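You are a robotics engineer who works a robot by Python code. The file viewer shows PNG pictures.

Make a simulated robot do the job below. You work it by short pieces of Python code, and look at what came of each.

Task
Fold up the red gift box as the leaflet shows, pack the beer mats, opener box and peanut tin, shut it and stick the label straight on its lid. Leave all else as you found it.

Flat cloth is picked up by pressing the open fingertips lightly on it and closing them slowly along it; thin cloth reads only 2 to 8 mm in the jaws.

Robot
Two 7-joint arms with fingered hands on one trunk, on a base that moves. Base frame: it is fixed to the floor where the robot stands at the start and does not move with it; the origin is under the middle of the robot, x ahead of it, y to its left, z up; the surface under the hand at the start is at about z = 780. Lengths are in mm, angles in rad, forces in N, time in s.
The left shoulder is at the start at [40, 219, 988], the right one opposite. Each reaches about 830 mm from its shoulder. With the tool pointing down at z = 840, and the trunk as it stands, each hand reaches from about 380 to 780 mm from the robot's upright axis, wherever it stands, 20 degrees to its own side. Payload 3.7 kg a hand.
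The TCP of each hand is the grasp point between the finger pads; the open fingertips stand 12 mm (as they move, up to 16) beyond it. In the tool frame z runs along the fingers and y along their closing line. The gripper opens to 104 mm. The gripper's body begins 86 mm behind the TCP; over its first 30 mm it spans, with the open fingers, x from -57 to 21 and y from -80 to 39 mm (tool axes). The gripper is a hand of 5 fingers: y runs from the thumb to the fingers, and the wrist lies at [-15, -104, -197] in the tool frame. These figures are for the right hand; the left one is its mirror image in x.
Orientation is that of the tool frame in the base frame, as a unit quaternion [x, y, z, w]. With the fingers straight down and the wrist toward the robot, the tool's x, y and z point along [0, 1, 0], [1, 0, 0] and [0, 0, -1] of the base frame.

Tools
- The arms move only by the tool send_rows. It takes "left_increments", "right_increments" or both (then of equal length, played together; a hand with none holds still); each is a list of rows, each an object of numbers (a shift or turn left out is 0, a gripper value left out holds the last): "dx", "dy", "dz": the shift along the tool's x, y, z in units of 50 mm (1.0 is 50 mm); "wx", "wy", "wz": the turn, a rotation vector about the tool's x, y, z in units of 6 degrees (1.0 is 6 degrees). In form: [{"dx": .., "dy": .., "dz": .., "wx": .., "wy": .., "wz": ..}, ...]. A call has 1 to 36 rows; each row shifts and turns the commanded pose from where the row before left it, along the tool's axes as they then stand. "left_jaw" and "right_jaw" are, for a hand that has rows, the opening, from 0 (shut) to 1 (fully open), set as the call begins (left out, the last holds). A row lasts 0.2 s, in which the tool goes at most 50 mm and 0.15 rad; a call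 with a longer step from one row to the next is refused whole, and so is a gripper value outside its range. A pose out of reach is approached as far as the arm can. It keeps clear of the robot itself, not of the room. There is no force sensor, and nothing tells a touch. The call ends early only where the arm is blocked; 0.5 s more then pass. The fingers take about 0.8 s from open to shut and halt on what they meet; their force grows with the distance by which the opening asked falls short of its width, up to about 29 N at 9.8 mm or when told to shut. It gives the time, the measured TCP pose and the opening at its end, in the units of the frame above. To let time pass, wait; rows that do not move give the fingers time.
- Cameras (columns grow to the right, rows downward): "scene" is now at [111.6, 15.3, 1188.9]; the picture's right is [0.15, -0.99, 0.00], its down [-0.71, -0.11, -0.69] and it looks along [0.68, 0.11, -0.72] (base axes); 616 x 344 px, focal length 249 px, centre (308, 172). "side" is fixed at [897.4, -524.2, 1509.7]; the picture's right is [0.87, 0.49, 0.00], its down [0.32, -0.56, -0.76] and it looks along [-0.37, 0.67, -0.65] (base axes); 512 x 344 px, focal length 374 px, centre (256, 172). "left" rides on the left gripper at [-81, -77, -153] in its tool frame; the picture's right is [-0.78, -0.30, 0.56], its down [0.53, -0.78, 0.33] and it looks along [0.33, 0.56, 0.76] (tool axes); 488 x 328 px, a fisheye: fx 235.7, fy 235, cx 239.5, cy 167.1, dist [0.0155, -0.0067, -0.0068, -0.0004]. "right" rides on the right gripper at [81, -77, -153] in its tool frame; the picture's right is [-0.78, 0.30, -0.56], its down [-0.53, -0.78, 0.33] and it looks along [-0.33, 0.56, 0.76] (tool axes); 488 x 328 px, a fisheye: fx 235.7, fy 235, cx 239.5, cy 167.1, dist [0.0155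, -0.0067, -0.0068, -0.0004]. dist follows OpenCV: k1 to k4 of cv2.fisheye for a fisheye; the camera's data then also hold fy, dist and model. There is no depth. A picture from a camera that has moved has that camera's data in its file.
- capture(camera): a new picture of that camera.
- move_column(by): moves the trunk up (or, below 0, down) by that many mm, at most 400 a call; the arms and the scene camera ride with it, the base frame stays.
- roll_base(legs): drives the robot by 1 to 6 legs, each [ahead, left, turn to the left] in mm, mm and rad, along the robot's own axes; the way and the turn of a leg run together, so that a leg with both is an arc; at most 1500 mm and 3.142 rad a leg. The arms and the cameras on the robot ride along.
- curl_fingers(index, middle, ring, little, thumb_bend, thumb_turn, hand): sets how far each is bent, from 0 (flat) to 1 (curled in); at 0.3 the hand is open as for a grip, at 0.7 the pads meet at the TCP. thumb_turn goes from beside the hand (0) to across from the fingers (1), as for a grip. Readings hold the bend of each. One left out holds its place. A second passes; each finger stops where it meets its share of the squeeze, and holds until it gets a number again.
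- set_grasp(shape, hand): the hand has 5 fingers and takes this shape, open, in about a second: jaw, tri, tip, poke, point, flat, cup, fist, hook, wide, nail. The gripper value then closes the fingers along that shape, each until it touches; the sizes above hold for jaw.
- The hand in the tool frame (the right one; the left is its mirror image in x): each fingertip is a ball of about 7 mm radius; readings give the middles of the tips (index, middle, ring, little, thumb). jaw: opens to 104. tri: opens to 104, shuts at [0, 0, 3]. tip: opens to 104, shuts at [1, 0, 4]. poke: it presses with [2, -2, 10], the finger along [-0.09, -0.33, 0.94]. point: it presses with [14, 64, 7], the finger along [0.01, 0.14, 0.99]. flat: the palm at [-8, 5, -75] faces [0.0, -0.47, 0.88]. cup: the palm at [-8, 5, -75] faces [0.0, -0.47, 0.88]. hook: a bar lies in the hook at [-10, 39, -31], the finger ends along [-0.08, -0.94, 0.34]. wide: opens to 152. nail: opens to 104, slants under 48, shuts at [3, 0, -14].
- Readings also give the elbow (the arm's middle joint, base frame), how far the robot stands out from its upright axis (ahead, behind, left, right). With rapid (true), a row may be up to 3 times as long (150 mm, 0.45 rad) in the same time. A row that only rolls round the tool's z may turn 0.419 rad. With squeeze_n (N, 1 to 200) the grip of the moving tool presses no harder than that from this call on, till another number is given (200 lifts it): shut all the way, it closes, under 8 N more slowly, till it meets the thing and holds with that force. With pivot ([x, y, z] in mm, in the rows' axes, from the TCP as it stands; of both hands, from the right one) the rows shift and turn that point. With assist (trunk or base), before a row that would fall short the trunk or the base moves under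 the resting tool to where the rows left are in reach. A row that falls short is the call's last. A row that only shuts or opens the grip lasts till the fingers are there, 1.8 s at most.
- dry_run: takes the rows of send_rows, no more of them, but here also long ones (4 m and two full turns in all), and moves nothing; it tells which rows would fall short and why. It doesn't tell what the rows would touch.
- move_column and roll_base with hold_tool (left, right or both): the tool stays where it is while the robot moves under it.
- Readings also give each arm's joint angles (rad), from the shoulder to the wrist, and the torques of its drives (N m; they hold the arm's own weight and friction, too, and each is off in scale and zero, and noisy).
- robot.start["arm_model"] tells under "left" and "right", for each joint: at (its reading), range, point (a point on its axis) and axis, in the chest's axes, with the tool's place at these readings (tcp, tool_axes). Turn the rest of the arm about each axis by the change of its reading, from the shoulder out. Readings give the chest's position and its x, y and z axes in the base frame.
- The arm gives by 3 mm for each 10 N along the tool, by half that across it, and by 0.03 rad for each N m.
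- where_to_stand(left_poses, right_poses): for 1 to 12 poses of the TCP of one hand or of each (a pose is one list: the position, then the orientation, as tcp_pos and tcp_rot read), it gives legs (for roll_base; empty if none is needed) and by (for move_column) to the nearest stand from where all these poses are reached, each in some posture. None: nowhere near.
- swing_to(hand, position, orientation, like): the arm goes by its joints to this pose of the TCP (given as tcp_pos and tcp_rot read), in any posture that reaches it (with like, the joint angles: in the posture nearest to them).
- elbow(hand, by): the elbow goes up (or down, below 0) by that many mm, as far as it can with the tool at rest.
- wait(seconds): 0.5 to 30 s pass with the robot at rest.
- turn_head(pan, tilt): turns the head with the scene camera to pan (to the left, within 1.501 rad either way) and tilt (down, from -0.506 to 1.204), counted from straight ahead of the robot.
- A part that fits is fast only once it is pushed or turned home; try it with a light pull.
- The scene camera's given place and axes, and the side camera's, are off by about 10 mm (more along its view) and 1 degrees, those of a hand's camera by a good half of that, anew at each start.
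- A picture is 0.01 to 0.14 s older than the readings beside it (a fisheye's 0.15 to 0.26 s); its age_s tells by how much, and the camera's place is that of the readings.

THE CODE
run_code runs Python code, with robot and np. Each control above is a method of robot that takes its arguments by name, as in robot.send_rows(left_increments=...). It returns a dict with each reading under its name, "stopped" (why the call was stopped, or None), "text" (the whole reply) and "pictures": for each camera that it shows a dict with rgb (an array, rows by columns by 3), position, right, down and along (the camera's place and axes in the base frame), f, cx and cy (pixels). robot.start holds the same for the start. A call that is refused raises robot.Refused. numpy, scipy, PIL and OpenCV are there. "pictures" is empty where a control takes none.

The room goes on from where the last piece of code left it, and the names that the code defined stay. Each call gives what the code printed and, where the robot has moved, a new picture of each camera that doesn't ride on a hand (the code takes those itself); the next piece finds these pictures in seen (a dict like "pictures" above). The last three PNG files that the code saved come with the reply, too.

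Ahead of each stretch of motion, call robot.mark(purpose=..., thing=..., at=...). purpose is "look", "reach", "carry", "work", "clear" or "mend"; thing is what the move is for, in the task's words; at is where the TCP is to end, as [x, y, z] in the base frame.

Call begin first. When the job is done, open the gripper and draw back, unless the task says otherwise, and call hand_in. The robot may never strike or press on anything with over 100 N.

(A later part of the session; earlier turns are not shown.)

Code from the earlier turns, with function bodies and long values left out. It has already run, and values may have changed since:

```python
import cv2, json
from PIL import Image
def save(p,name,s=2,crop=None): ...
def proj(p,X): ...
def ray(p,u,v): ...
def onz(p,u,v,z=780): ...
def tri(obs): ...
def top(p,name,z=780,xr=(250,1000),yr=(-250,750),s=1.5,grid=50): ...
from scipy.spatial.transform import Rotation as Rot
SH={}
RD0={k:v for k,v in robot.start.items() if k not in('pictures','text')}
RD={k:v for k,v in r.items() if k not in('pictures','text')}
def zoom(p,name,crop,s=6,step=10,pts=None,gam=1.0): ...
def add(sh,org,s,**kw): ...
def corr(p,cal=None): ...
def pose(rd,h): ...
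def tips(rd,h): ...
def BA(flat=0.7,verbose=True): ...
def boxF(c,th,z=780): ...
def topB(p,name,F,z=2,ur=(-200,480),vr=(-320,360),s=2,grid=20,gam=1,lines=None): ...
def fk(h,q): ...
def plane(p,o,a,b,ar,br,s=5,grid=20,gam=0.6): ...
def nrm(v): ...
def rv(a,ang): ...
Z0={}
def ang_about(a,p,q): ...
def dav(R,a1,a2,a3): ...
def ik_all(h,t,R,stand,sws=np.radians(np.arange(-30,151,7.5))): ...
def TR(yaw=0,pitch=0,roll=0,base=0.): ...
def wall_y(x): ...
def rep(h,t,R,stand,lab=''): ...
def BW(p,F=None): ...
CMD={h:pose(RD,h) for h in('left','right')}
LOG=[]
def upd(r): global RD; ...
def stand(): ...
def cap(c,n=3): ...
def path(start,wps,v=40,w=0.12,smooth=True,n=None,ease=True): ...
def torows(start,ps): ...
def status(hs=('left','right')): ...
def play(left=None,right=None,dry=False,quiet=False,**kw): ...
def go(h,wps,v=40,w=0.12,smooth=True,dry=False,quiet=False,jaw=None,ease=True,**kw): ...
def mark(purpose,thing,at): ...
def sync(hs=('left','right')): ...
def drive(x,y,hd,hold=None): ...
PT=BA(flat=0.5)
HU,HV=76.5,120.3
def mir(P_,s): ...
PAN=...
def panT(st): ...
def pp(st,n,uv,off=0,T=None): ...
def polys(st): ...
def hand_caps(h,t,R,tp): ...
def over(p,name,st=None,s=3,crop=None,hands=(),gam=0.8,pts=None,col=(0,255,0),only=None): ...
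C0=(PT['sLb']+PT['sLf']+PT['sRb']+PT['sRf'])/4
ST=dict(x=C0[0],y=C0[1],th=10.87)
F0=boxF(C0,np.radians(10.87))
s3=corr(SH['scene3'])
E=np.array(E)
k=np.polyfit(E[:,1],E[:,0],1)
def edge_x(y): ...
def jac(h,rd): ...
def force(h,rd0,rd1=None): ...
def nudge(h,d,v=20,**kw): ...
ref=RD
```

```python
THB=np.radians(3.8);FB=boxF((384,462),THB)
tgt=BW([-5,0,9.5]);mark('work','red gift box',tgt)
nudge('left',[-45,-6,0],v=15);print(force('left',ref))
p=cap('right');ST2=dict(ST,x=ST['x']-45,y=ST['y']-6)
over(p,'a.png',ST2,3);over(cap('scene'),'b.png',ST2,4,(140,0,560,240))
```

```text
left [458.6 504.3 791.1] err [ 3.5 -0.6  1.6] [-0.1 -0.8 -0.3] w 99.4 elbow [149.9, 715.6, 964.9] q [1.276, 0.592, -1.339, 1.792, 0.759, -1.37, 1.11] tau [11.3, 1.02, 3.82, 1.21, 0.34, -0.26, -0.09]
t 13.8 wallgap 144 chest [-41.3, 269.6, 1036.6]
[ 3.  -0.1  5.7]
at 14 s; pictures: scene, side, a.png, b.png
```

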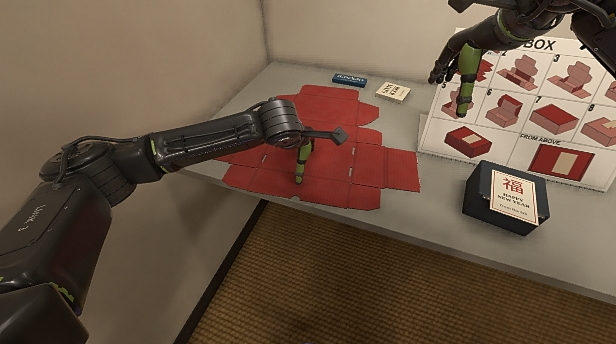

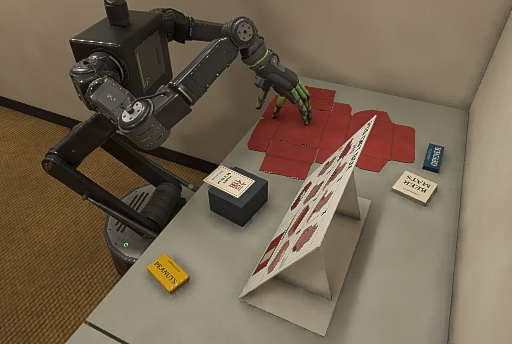

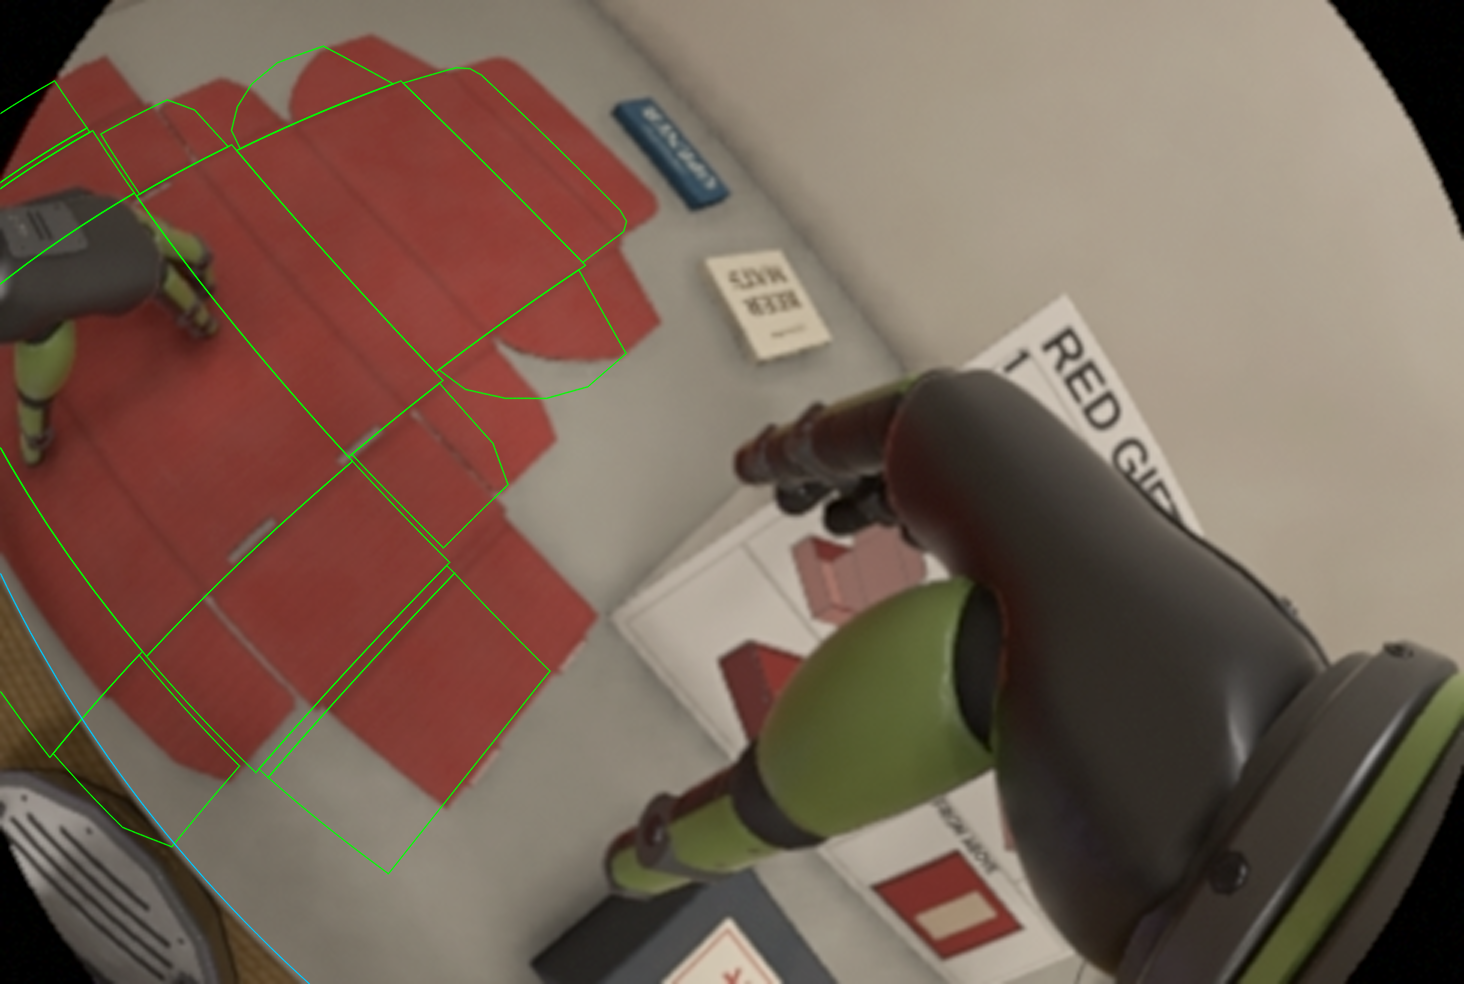

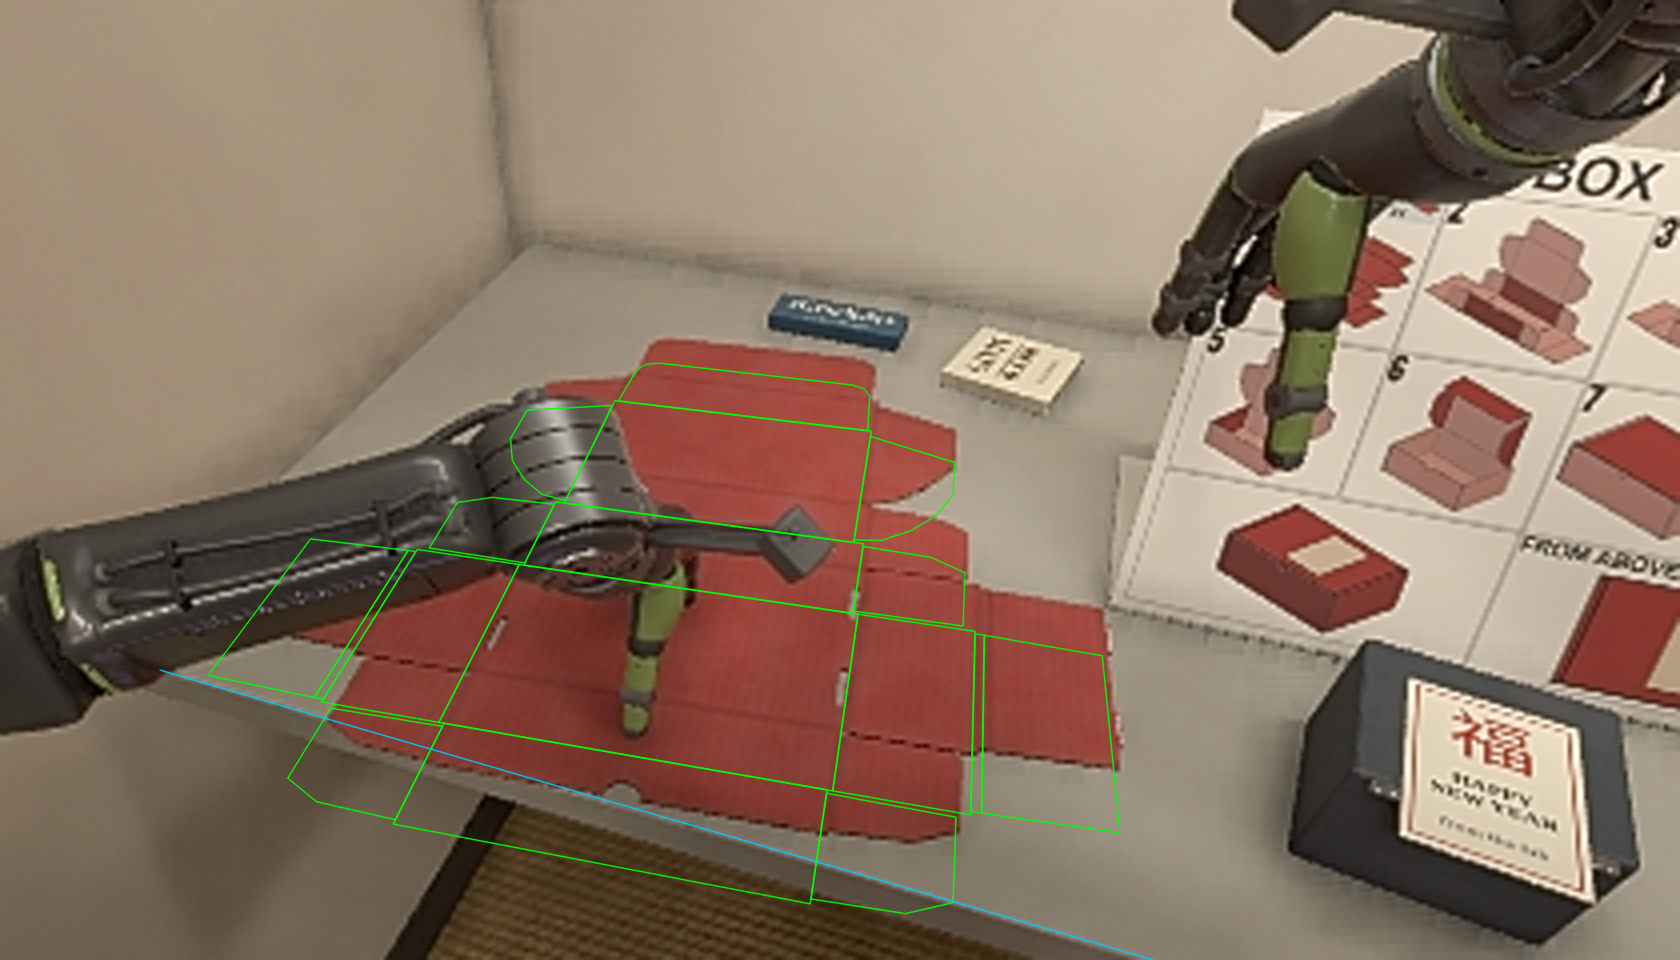

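```python
def greg(h,q):
    t,R,pts,axs=fk(h,q);m=1 if h=='right' else -1;g=np.array([0,0,9.81]);S,E,W=pts[1],pts[3],pts[5];cols=[]
    def col(c,nj): 
        v=np.array([axs[j]@np.cross((c-pts[j])/1000,g) if j<nj else 0 for j in range(7)]);return v
    cols=[col((S+E)/2,3),col(E,3),col((E+W)/2,4),col(W,5),col(t+R@[-15*m,-62,-141],7),col(t+R@[-10*m,0,-90],7)]
    return np.stack(cols,1)
def gfit(h,rds):
    A=np.vstack([np.hstack([greg(h,r_[h+'_joint angles']),np.eye(7)]) for r_ in rds]);b=np.concatenate([r_[h+'_joint torques'] for r_ in rds])
    W=np.tile(1/np.array([0.5,0.4,0.3,0.3,0.08,0.08,0.05]),len(rds));x0=np.array([1,.8,.7,.4,.3,.4]+[0]*7);sg=np.array([1,1,1,1,.5,.5,.4,.4,.3,.3,.06,.06,.04])
    x=np.linalg.lstsq(np.vstack([A*W[:,None],np.diag(1/sg)]),np.concatenate([b*W,x0/sg]),rcond=None)[0]
    print(h,np.round(x,2),'res',np.round((b-A@x).reshape(-1,7).std(0),2));return x
FREE={'left':[RD0,SH['left1']['rd'],SH['left3']['rd'],ref],'right':[RD0,SH['left1']['rd'],SH['left3']['rd']]}
GM={h:gfit(h,FREE[h]) for h in FREE}
def force(h,rd0=None,rd1=None,at=(0,0,10)):
    rd1=rd1 or RD;Jv,Jw=jac(h,rd1);G=lambda r_:np.array(r_[h+'_joint torques'])-greg(h,r_[h+'_joint angles'])@GM[h][:6]-GM[h][6:]
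    dt=G(rd1)-(G(rd0) if rd0 else 0);r_=pose(rd1,h)[1]@np.array(at)/1000;Jv=Jv+np.cross(Jw.T,r_).T
    W=1/np.array([0.5,0.4,0.3,0.3,0.1,0.1,0.08])
    return np.round(-np.linalg.lstsq(Jv.T*W[:,None],dt*W,rcond=None)[0],1)
for r_ in LOG[-5:]: print(force('left',None,r_),force('left',ref,r_),force('left',ref,r_,at=(0,55,10)),r_['left_fingertips'],r_['left_bend'])
```

```text
left [ 1.28  1.37  0.94  0.31  0.45  0.56  0.09  0.27 -0.2   0.12 -0.05 -0.04
 -0.02] res [0.16 0.37 0.09 0.19 0.03 0.04 0.02]
right [ 1.13  1.06  1.03  0.8   0.25  0.73  0.02 -0.14  0.    0.14  0.05 -0.04
  0.09] res [0.14 0.23 0.13 0.16 0.02 0.04 0.02]
[-0.2  0.2  0. ] [-0. -0. -0.] [-0. -0. -0.] [[-5.9, 57.6, 3.6], [10.7, 59.5, 3.8], [27.7, 59.6, -0.3], [43.4, 56.9, -18.1], [-0.7, -59.5, 2.7]] [0.3, 0.3, 0.3, 0.3, 0.3, 0.97]
[-0.4 -0.2  0.7] [-0.2 -0.4  0.6] [-0.1 -0.4  0.4] [[-5.9, 57.6, 3.6], [10.7, 59.5, 3.8], [27.7, 59.6, -0.3], [43.4, 56.9, -18.1], [-0.7, -59.5, 2.7]] [0.3, 0.3, 0.3, 0.3, 0.3, 0.97]
[-1.  -0.2  4.3] [-0.8 -0.4  4.3] [-1.5 -0.5  3.9] [[-5.9, 57.6, 3.6], [10.7, 59.5, 3.8], [27.7, 59.6, -0.3], [43.4, 56.9, -18.1], [-0.7, -59.5, 2.7]] [0.3, 0.3, 0.3, 0.3, 0.3, 0.97]
[-0.6  0.   6.5] [-0.4 -0.2  6.4] [-1.5 -0.4  6. ] [[-5.9, 57.6, 3.6], [10.7, 59.5, 3.8], [27.7, 59.6, -0.3], [43.4, 56.9, -18.1], [-0.7, -59.5, 2.7]] [0.3, 0.3, 0.3, 0.3, 0.3, 0.97]
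[3.1 0.3 4.8] [3.3 0.1 4.8] [2.4 0.  4.6] [[-5.9, 57.6, 3.6], [10.4, 60.3, 3.3], [27.7, 59.6, -0.3], [43.4, 56.9, -18.1], [0.2, -60.4, 1.9]] [0.3, 0.3, 0.3, 0.3, 0.27, 0.97]
at 14 s; pictures: none, as the robot has not moved
```

```python
def segdist(a,b,c,d):
    A=np.linspace(a,b,8);v=d-c;t=np.clip(((A-c)@v)/(v@v+1e-9),0,1);return np.linalg.norm(A-(c+t[:,None]*v),axis=1).min()
def pt_poly(X,R,t,poly):
    L=(X-t)@R;P_=np.array(poly,float);Q=np.roll(P_,-1,0);e=Q-P_
    w=L[:,None,:2]-P_[None];tt=np.clip((w*e).sum(-1)/(e*e).sum(-1),0,1);d2=((w-tt[...,None]*e)**2).sum(-1).min(1)
    cr=e[None,:,0]*w[...,1]-e[None,:,1]*w[...,0];ins=(cr>=-1e-6).all(1)|(cr<=1e-6).all(1)
    return np.sqrt(np.where(ins,0,d2)+L[:,2]**2)
def pt_box(X,c,th,half):
    L=(X-c)@Rot.from_euler('z',th).as_matrix();q=np.abs(L)-half;return np.linalg.norm(np.maximum(q,0),axis=1)+np.minimum(q.max(1),0)
def env_d(X):
    d={}
    ex=edge_x(X[:,1])-X[:,0];dz=np.maximum(X[:,2]-780.5,752-X[:,2]);d['table']=np.hypot(np.maximum(ex,0),np.maximum(dz,0))+np.minimum(np.maximum(ex,dz),0)
    d['wall']=wall_y(X[:,0])-X[:,1];d['bwall']=1062-0.065*X[:,1]-X[:,0]
    d['disp']=pt_box(X,np.array([492,70,818.]),np.radians(-5),np.array([72,62,39.]))
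    o=PT['fBL'];a=nrm(PT['fBR']-o);b=PT['fTL']-o;b=nrm(b-a*(a@b));d['leaf']=pt_poly(X,np.stack([a,b,np.cross(a,b)],1),o,[(0,0),(420,0),(420,302),(0,302)])
    return d
def arm_caps(h,t,R,sw=None):
    st_=stand();Rb=Rot.from_euler('z',st_[2]).as_matrix();S=np.array([st_[0],st_[1],st_[3]])+Rb@Z0[h]['S'];W=t+R@Z0[h]['wt']
    E0=np.array(RD[h+'_elbow']);n=nrm(W-S);d=np.linalg.norm(W-S);a=(317.8**2-293.4**2+d*d)/(2*d);r_=np.sqrt(max(317.8**2-a*a,0))
    e=E0-S;e=nrm(e-n*(n@e));E=S+n*a+e*r_
    return [(S,E,62,'upper'),(E,W,46,'fore')]
def clear(h,t,R,tp,st=None,other=None,thr=12):
    cs=hand_caps(h,t,R,tp)+arm_caps(h,t,R);out={};T=panT(st) if st else None
    for a,b,r_,n in cs:
        X=np.linspace(a,b,9);D=env_d(X)
        if st:
            for k in PAN: D[k]=pt_poly(X,*T[k],PAN[k][3])-0.8
        for k,v in D.items():
            m=v.min()-r_
            if m<thr: out[(n,k)]=min(out.get((n,k),99),m)
        if other:
            for c,d,r2,n2 in other:
                m=segdist(a,b,c,d)-r_-r2
                if m<thr+10: out[(n,'o.'+n2)]=min(out.get((n,'o.'+n2),99),m)
    return ' '.join(f'{k[0]}/{k[1]}:{v:.0f}' for k,v in sorted(out.items(),key=lambda kv:kv[1])[:7])
def caps_now(h,pose_=None,tp=None):
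    t,R=pose_ or CMD[h];return hand_caps(h,t,R,tp if tp is not None else RD[h+'_fingertips'])+arm_caps(h,t,R)
TH0=np.radians(10.87)
hp=BW([28,55,6],F0);mark('reach','red gift box',hp)
go('left',[(CMD['left'][0]+[0,0,18],CMD['left'][1]),(BW([26,52,26],F0),TR(0,0,0,TH0)),(BW([28,55,20],F0),TR(0,0,0,TH0))],v=25,jaw=0.25,quiet=True)
ref=RD;FREE['left'].append(RD)
go('left',[(hp,TR(0,0,0,TH0))],v=8);print(force('left',ref),RD['left_fingertips'])
upd(robot.curl_fingers(hand='right',index=0.0,middle=0.9,ring=0.9,little=0.9));print(RD['right_fingertips'],RD['right_bend'])
TP1=np.array(RD['right_fingertips'])
over(cap('right'),'a.png',ST,3,hands=('left','right'));over(cap('side'),'b.png',ST,5,(150,0,460,240),hands=('left','right'))
```

```text
left [523.2 568.4 795.5] err [ 1.  -2.8  9.5] [-0.3 -0.2 -0.2] w 27.5 elbow [160.6, 708.9, 971.2] q [1.306, 0.557, -1.302, 1.436, 0.871, -1.197, 0.831] tau [8.33, 0.03, 1.69, 0.22, 0.06, 0.05, -0.14]
t 16.2 wallgap 152 chest [-42.9, 269.4, 1037.6]
[-2.7  1.2 13. ] [[-5.9, 19.5, 3.5], [10.8, 20.8, 2.3], [26.8, 21.3, 0.1], [41.5, 23.1, -11.9], [0.0, -20.4, 2.2]]
[[10.4, 74.2, -4.5], [-10.2, 6.9, -5.0], [-28.2, 7.8, -4.1], [-41.8, 9.5, -10.1], [-0.2, -58.6, 2.0]] [0.17, 0.72, 0.71, 0.68, 0.33, 0.97]
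at 17 s; pictures: scene, side, a.png, b.png
```

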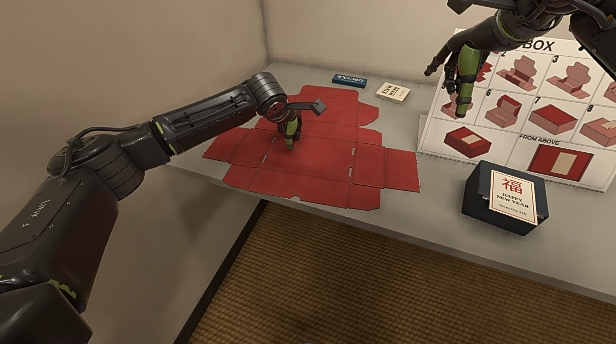

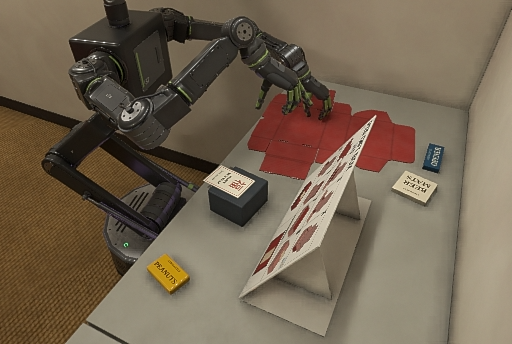

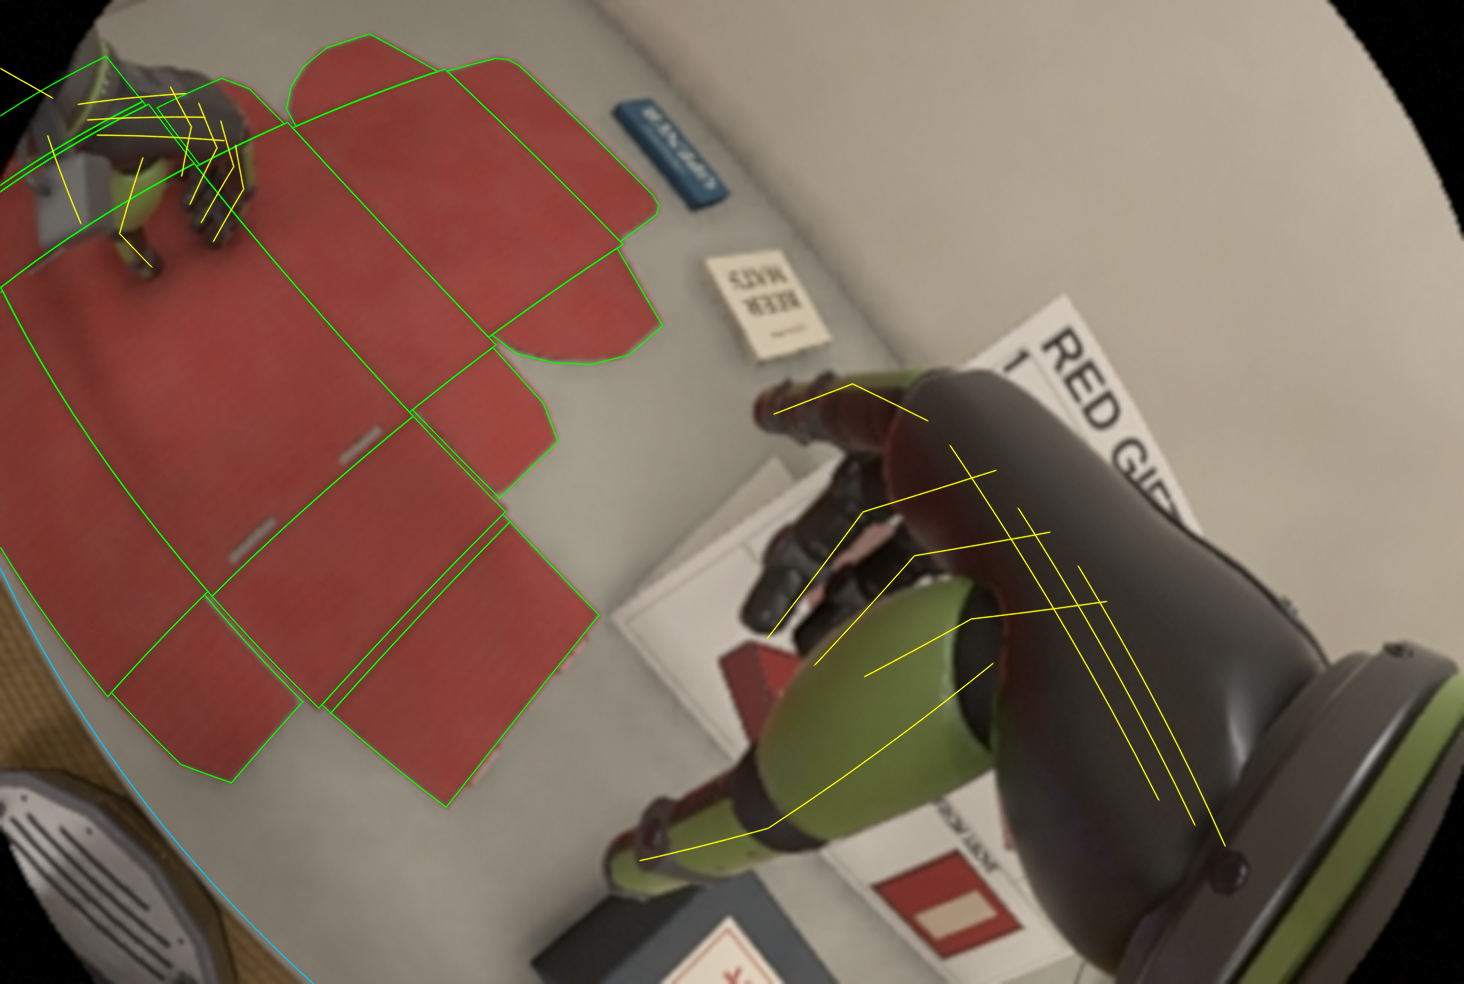

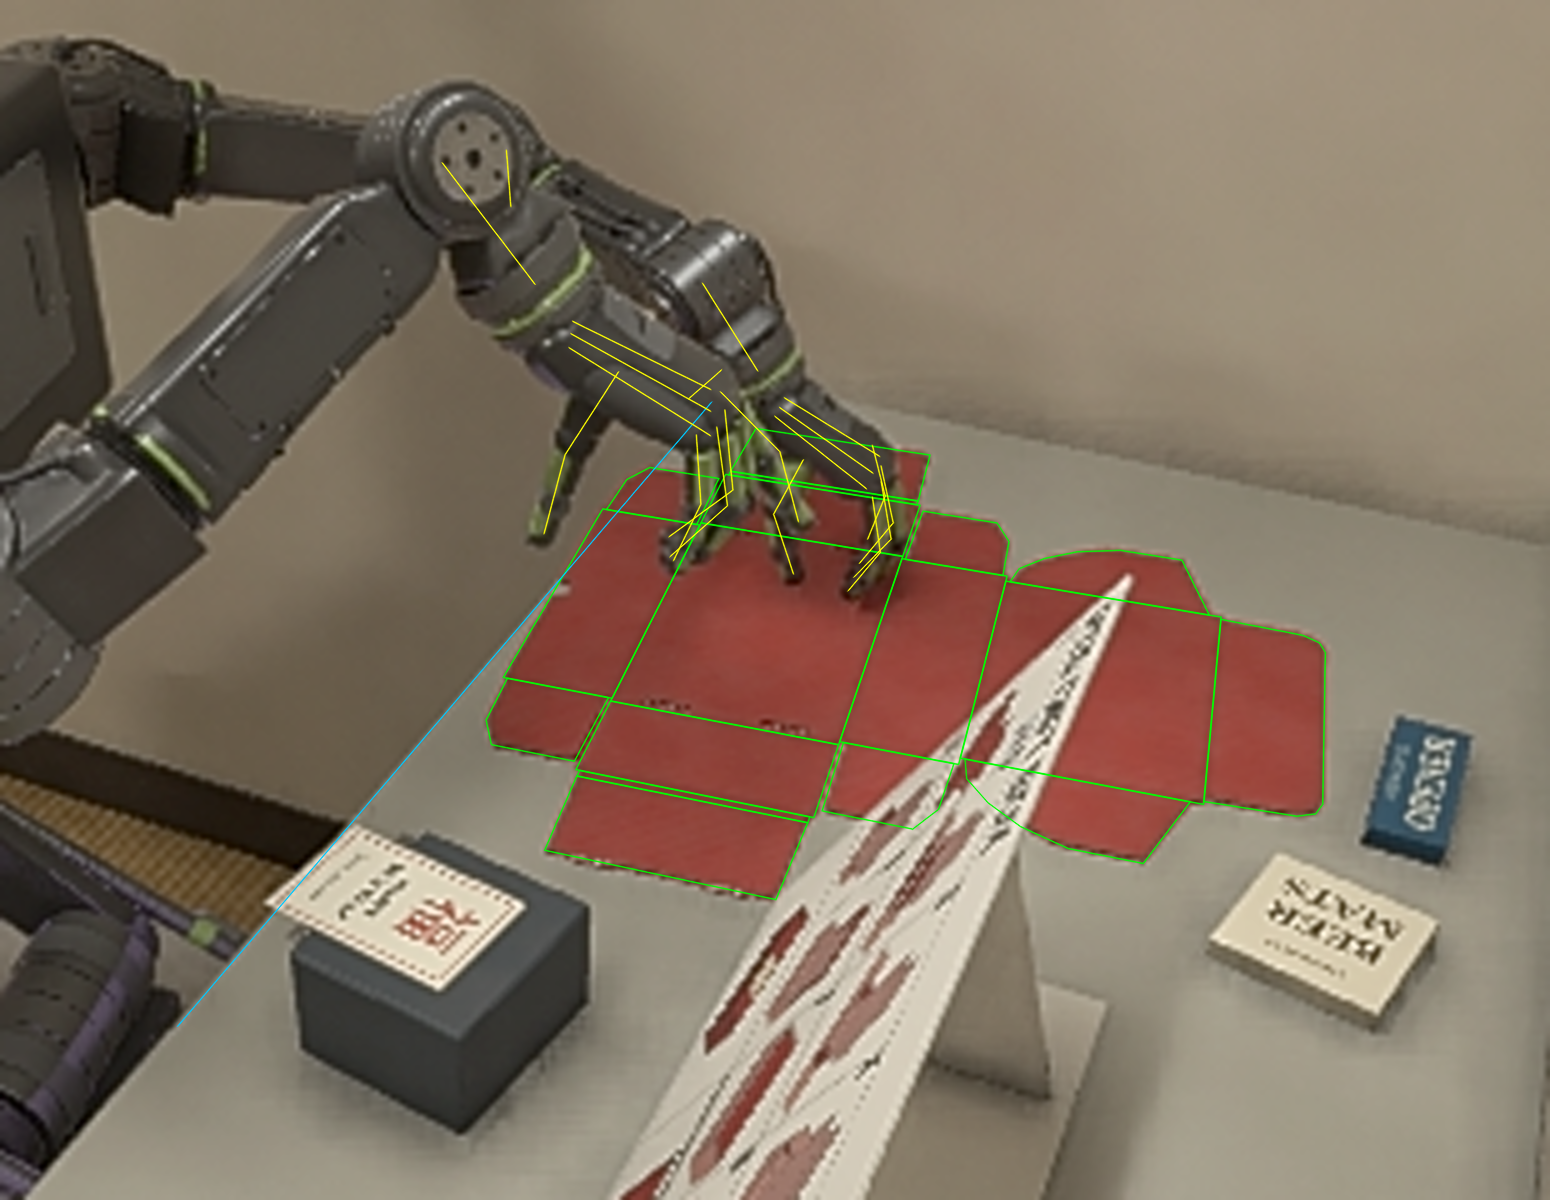

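```python
def attip(X,R,tip): return np.array(X,float)-R@np.array(tip,float),R
F0=boxF((ST['x'],ST['y']),TH0,781.5)
R1=TR(25,20,0,TH0);tip=TP1[0]
def arcF(a,r=66,v=100,off=8): 
    a=np.radians(a);return BW([-76.5-r*np.cos(a)-off*np.sin(a),v,r*np.sin(a)-off*np.cos(a)],F0)
oth=caps_now('left')
for lab,X,a in [('pre',BW([-190,100,-14],F0),0),('under',BW([-151,107,-14],F0),0),('15',arcF(15,68,105),15),('45',arcF(45,62,95),45),('90',arcF(90,60,70),90),('120',arcF(120,60,60),120)]:
    t,R=attip(X,R1,tip);rep('right',t,R,stand(),lab);print('    ',clear('right',t,R,TP1,dict(ST,F=a),oth))
print(clear('left',*pose(RD,'left'),RD['left_fingertips'],dict(ST,F=122)))
sync(['right'])
pre=attip(BW([-190,100,-14],F0),R1,tip)
wps=[((400,290,960),TR(30,5)),((270,420,850),TR(35,17)),pre]
ps=path(CMD['right'],wps,v=45)
for t,R in ps: print(np.round(t),clear('right',t,R,TP1,ST,oth))
play(right=ps+path(pre,[attip(arcF(a),R1,tip) for a in(0,30,60,90,120)],v=25),dry=True);
```

```text
pre        r wristloc [ 200.   99. -150.] d=388  sw -15..128 best 15 m=0.23 q=[ 0.3 -0.2 -1.2  1.9  2.6  1.5 -2.4] 
     
under      r wristloc [ 240.  103. -150.] d=409  sw -7..135 best 15 m=0.18 q=[ 0.3 -0.2 -1.1  1.8  2.7  1.4 -2.4] 
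     f0/F:-2 f0/table:0 f0/eFl:7
15         r wristloc [ 246.  100. -126.] d=403  sw -7..135 best 112 m=0.20 q=[ 1.6 -0.2 -2.   1.8 -2.7  1.4 -1.1] 
     f0/F:-7 f0/table:3 f0/eFl:6 p2/F:10
45         r wristloc [264.  89. -98.] d=395  sw 0..150 best 112 m=0.24 q=[ 1.7 -0.1 -2.   1.9 -2.6  1.4 -1.2] 
     f0/F:-3 p2/F:11
90         r wristloc [303.  61. -76.] d=394  sw 0..150 best 128 m=0.32 q=[ 1.9 -0.1 -2.1  1.9 -2.5  1.2 -1.1] 
     f0/F:-0
120        r wristloc [334.  49. -80.] d=408  sw 0..150 best 135 m=0.31 q=[ 2.  -0.1 -2.2  1.8 -2.5  1.  -1. ] 
     ft/table:-2 f0/F:0 f0/o.pt:19 p0/o.wrist:21
f0/bot:1 ft/bot:2 f0/table:2 ft/table:3 f1/bot:3 f1/table:4 f2/bot:5
[519. 252. 997.] 
[477. 262. 987.] 
[437. 274. 975.] 
[399. 291. 960.] 
[365. 311. 942.] 
[334. 335. 922.] 
[307. 362. 900.] 
[284. 391. 876.] 
[270. 422. 849.] 
[261. 452. 818.] 
[254. 482. 787.] 
[251. 511. 754.] 
[250. 526. 738.] 
every row is in reach
right fingertips at the last pose, as now bent (base frame): [[436.0, 600.0, 844.0], [397.0, 546.0, 821.0], [407.0, 532.0, 820.0], [416.0, 521.0, 826.0], [342.0, 520.0, 791.0]]
at 17 s; pictures: scene, side
```

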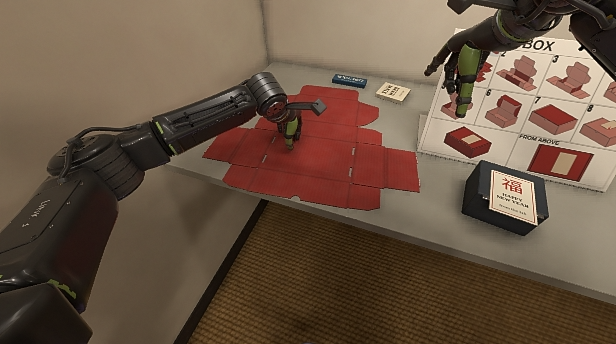

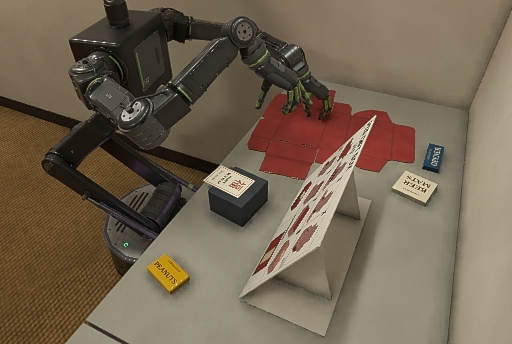

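```python
mark('reach','red gift box front wall',pre[0])
play(right=ps);refR=RD;FREE['right'].append(RD)
p=cap('right');over(p,'a.png',ST,3,hands=('right',),pts=[BW([-151,107,-14],F0)]);over(cap('scene'),'b.png',ST,4,(140,60,460,280),hands=('right',))
print(np.round((tips(RD,'right')[0]-F0[0])@F0[1],1),RD['right_fingertips'])
```

```text
right [249.  526.3 738.2] err [-1.4  0.4  0.3] [-0.   0.3 -0.2] w 143.6 elbow [321.9, 213.0, 958.4] q [1.339, -0.162, -1.93, 1.908, -2.859, 1.628, -1.267] tau [12.32, -2.09, 6.83, 1.84, -1.03, 0.24, 0.19]
t 21.3 wallgap 151 chest [-43.8, 270.8, 1035.9]
[-179.6  106.9   12.4] [[11.5, 95.4, -24.9], [-8.9, -14.1, -39.3], [-23.3, -17.0, -43.8], [-34.5, -15.2, -49.2], [0.0, -59.8, 1.5]]
at 21 s; pictures: scene, side, a.png, b.png
```

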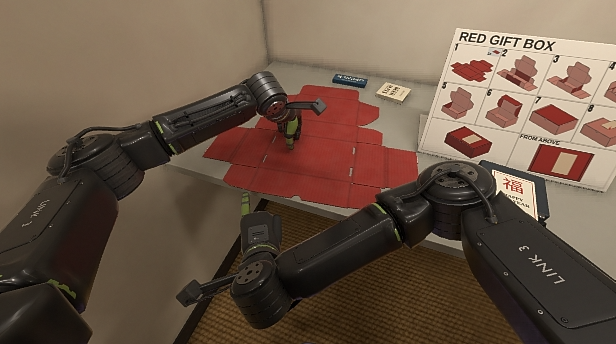

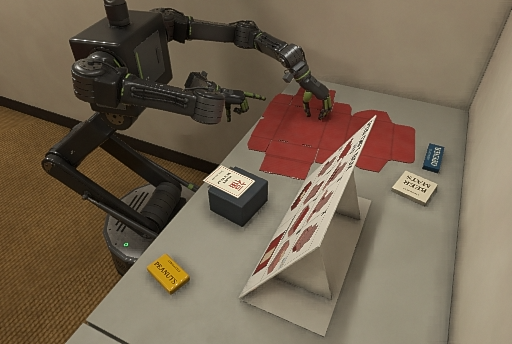

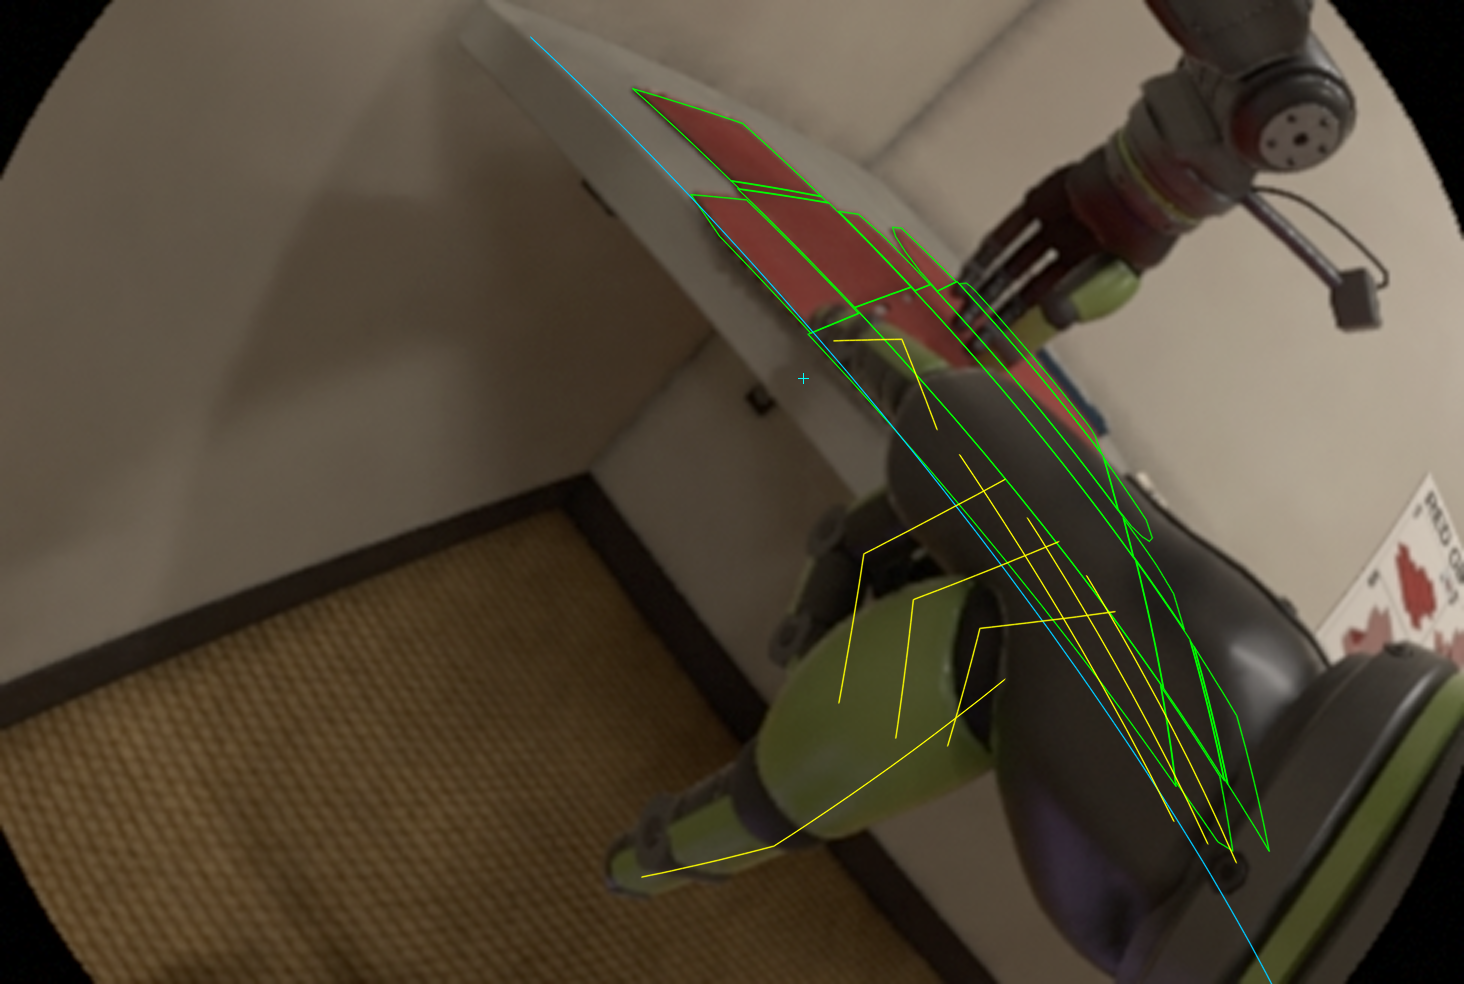

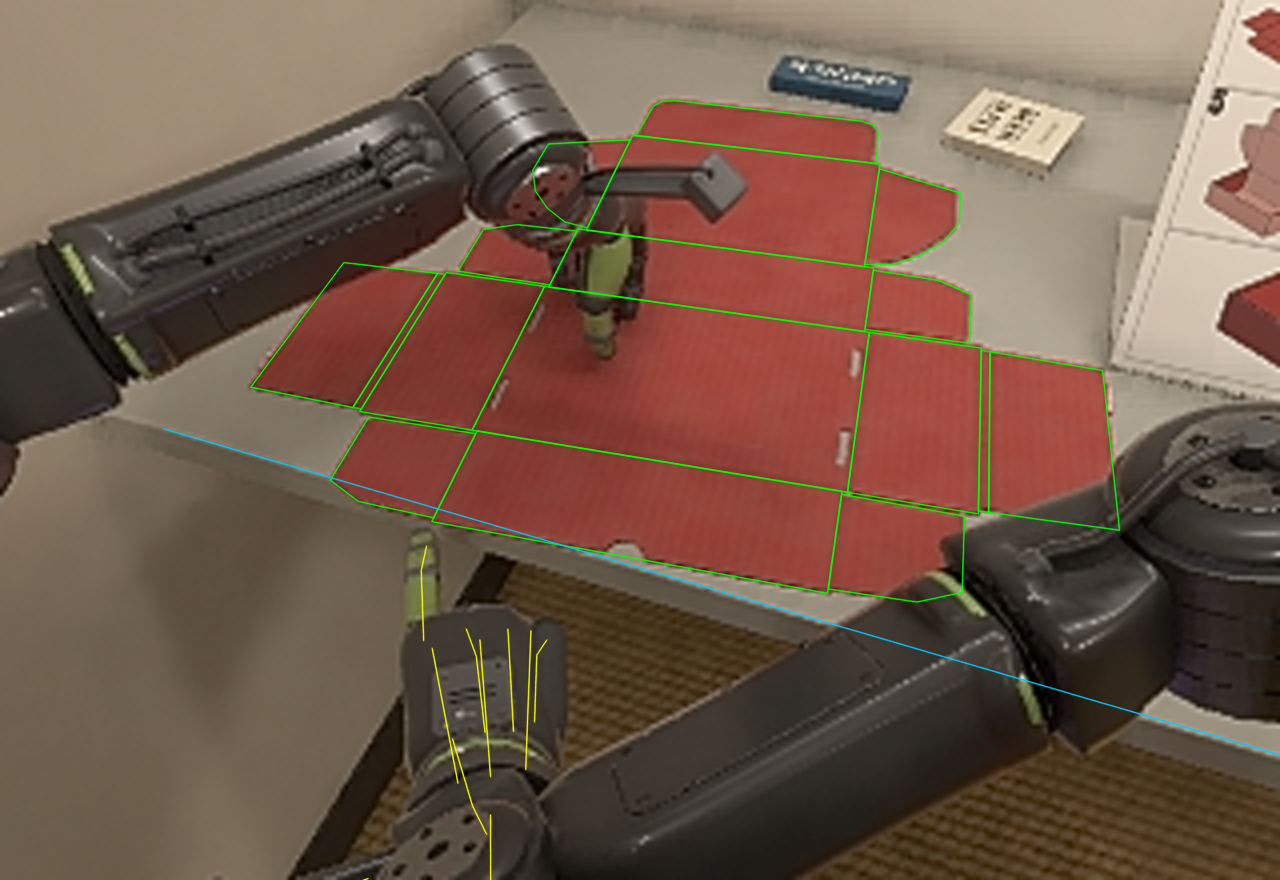

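```python
TP1=np.array(RD['right_fingertips']);tip=TP1[0]
R1=TR(25,8,0,TH0)
def inB(X,F): return np.round((np.array(X)-F[0])@F[1],1)
e=attip(BW([-150.5,107,-13],F0),R1,tip);mark('work','red gift box front wall',attip(arcF(115,60,70),R1,tip)[0])
go('right',[attip(BW([-172,106,-9],F0),TR(25,12,0,TH0),tip),e],v=12,w=0.08)
print(inB(tips(RD,'right')[0],F0),force('right',refR,at=tip))
go('right',[attip(BW([-150.5,107,4],F0),R1,tip),attip(BW([-146,106,12],F0),R1,tip)],v=8)
print(inB(tips(RD,'right')[0],F0),force('right',refR,at=tip))
over(cap('right'),'a.png',dict(ST,F=16),3);over(cap('left'),'b.png',dict(ST,F=16),3);over(cap('scene'),'c.png',dict(ST,F=16),4,(140,60,460,280))
```

```text
right [268.3 526.3 730.1] err [-1.8  0.4 -0.5] [0.3 0.1 0.5] w 142.3 elbow [326.9, 187.9, 931.1] q [1.244, -0.075, -1.737, 1.824, -2.709, 1.529, -1.539] tau [13.26, -1.71, 7.1, 0.6, -1.36, 0.23, 0.28]
t 22.8 wallgap 154 chest [-44.0, 270.6, 1035.5]
[-153.3  109.2  -15.6] [-4.  -2.3  1.3]
right [273.3 524.3 752.9] err [-1.4 -1.5 -2.7] [-0.1  0.3  0.2] w 143.5 elbow [326.9, 183.1, 929.1] q [1.222, -0.059, -1.637, 1.85, -2.697, 1.588, -1.627] tau [14.82, -3.65, 8.75, 1.48, -1.93, -0.15, 0.31]
t 24.3 wallgap 154 chest [-43.2, 270.6, 1034.8]
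[-148.   107.    10.5] [-2.5 -2.  -2.5]
at 24 s; pictures: scene, side, a.png, b.png, c.png
```

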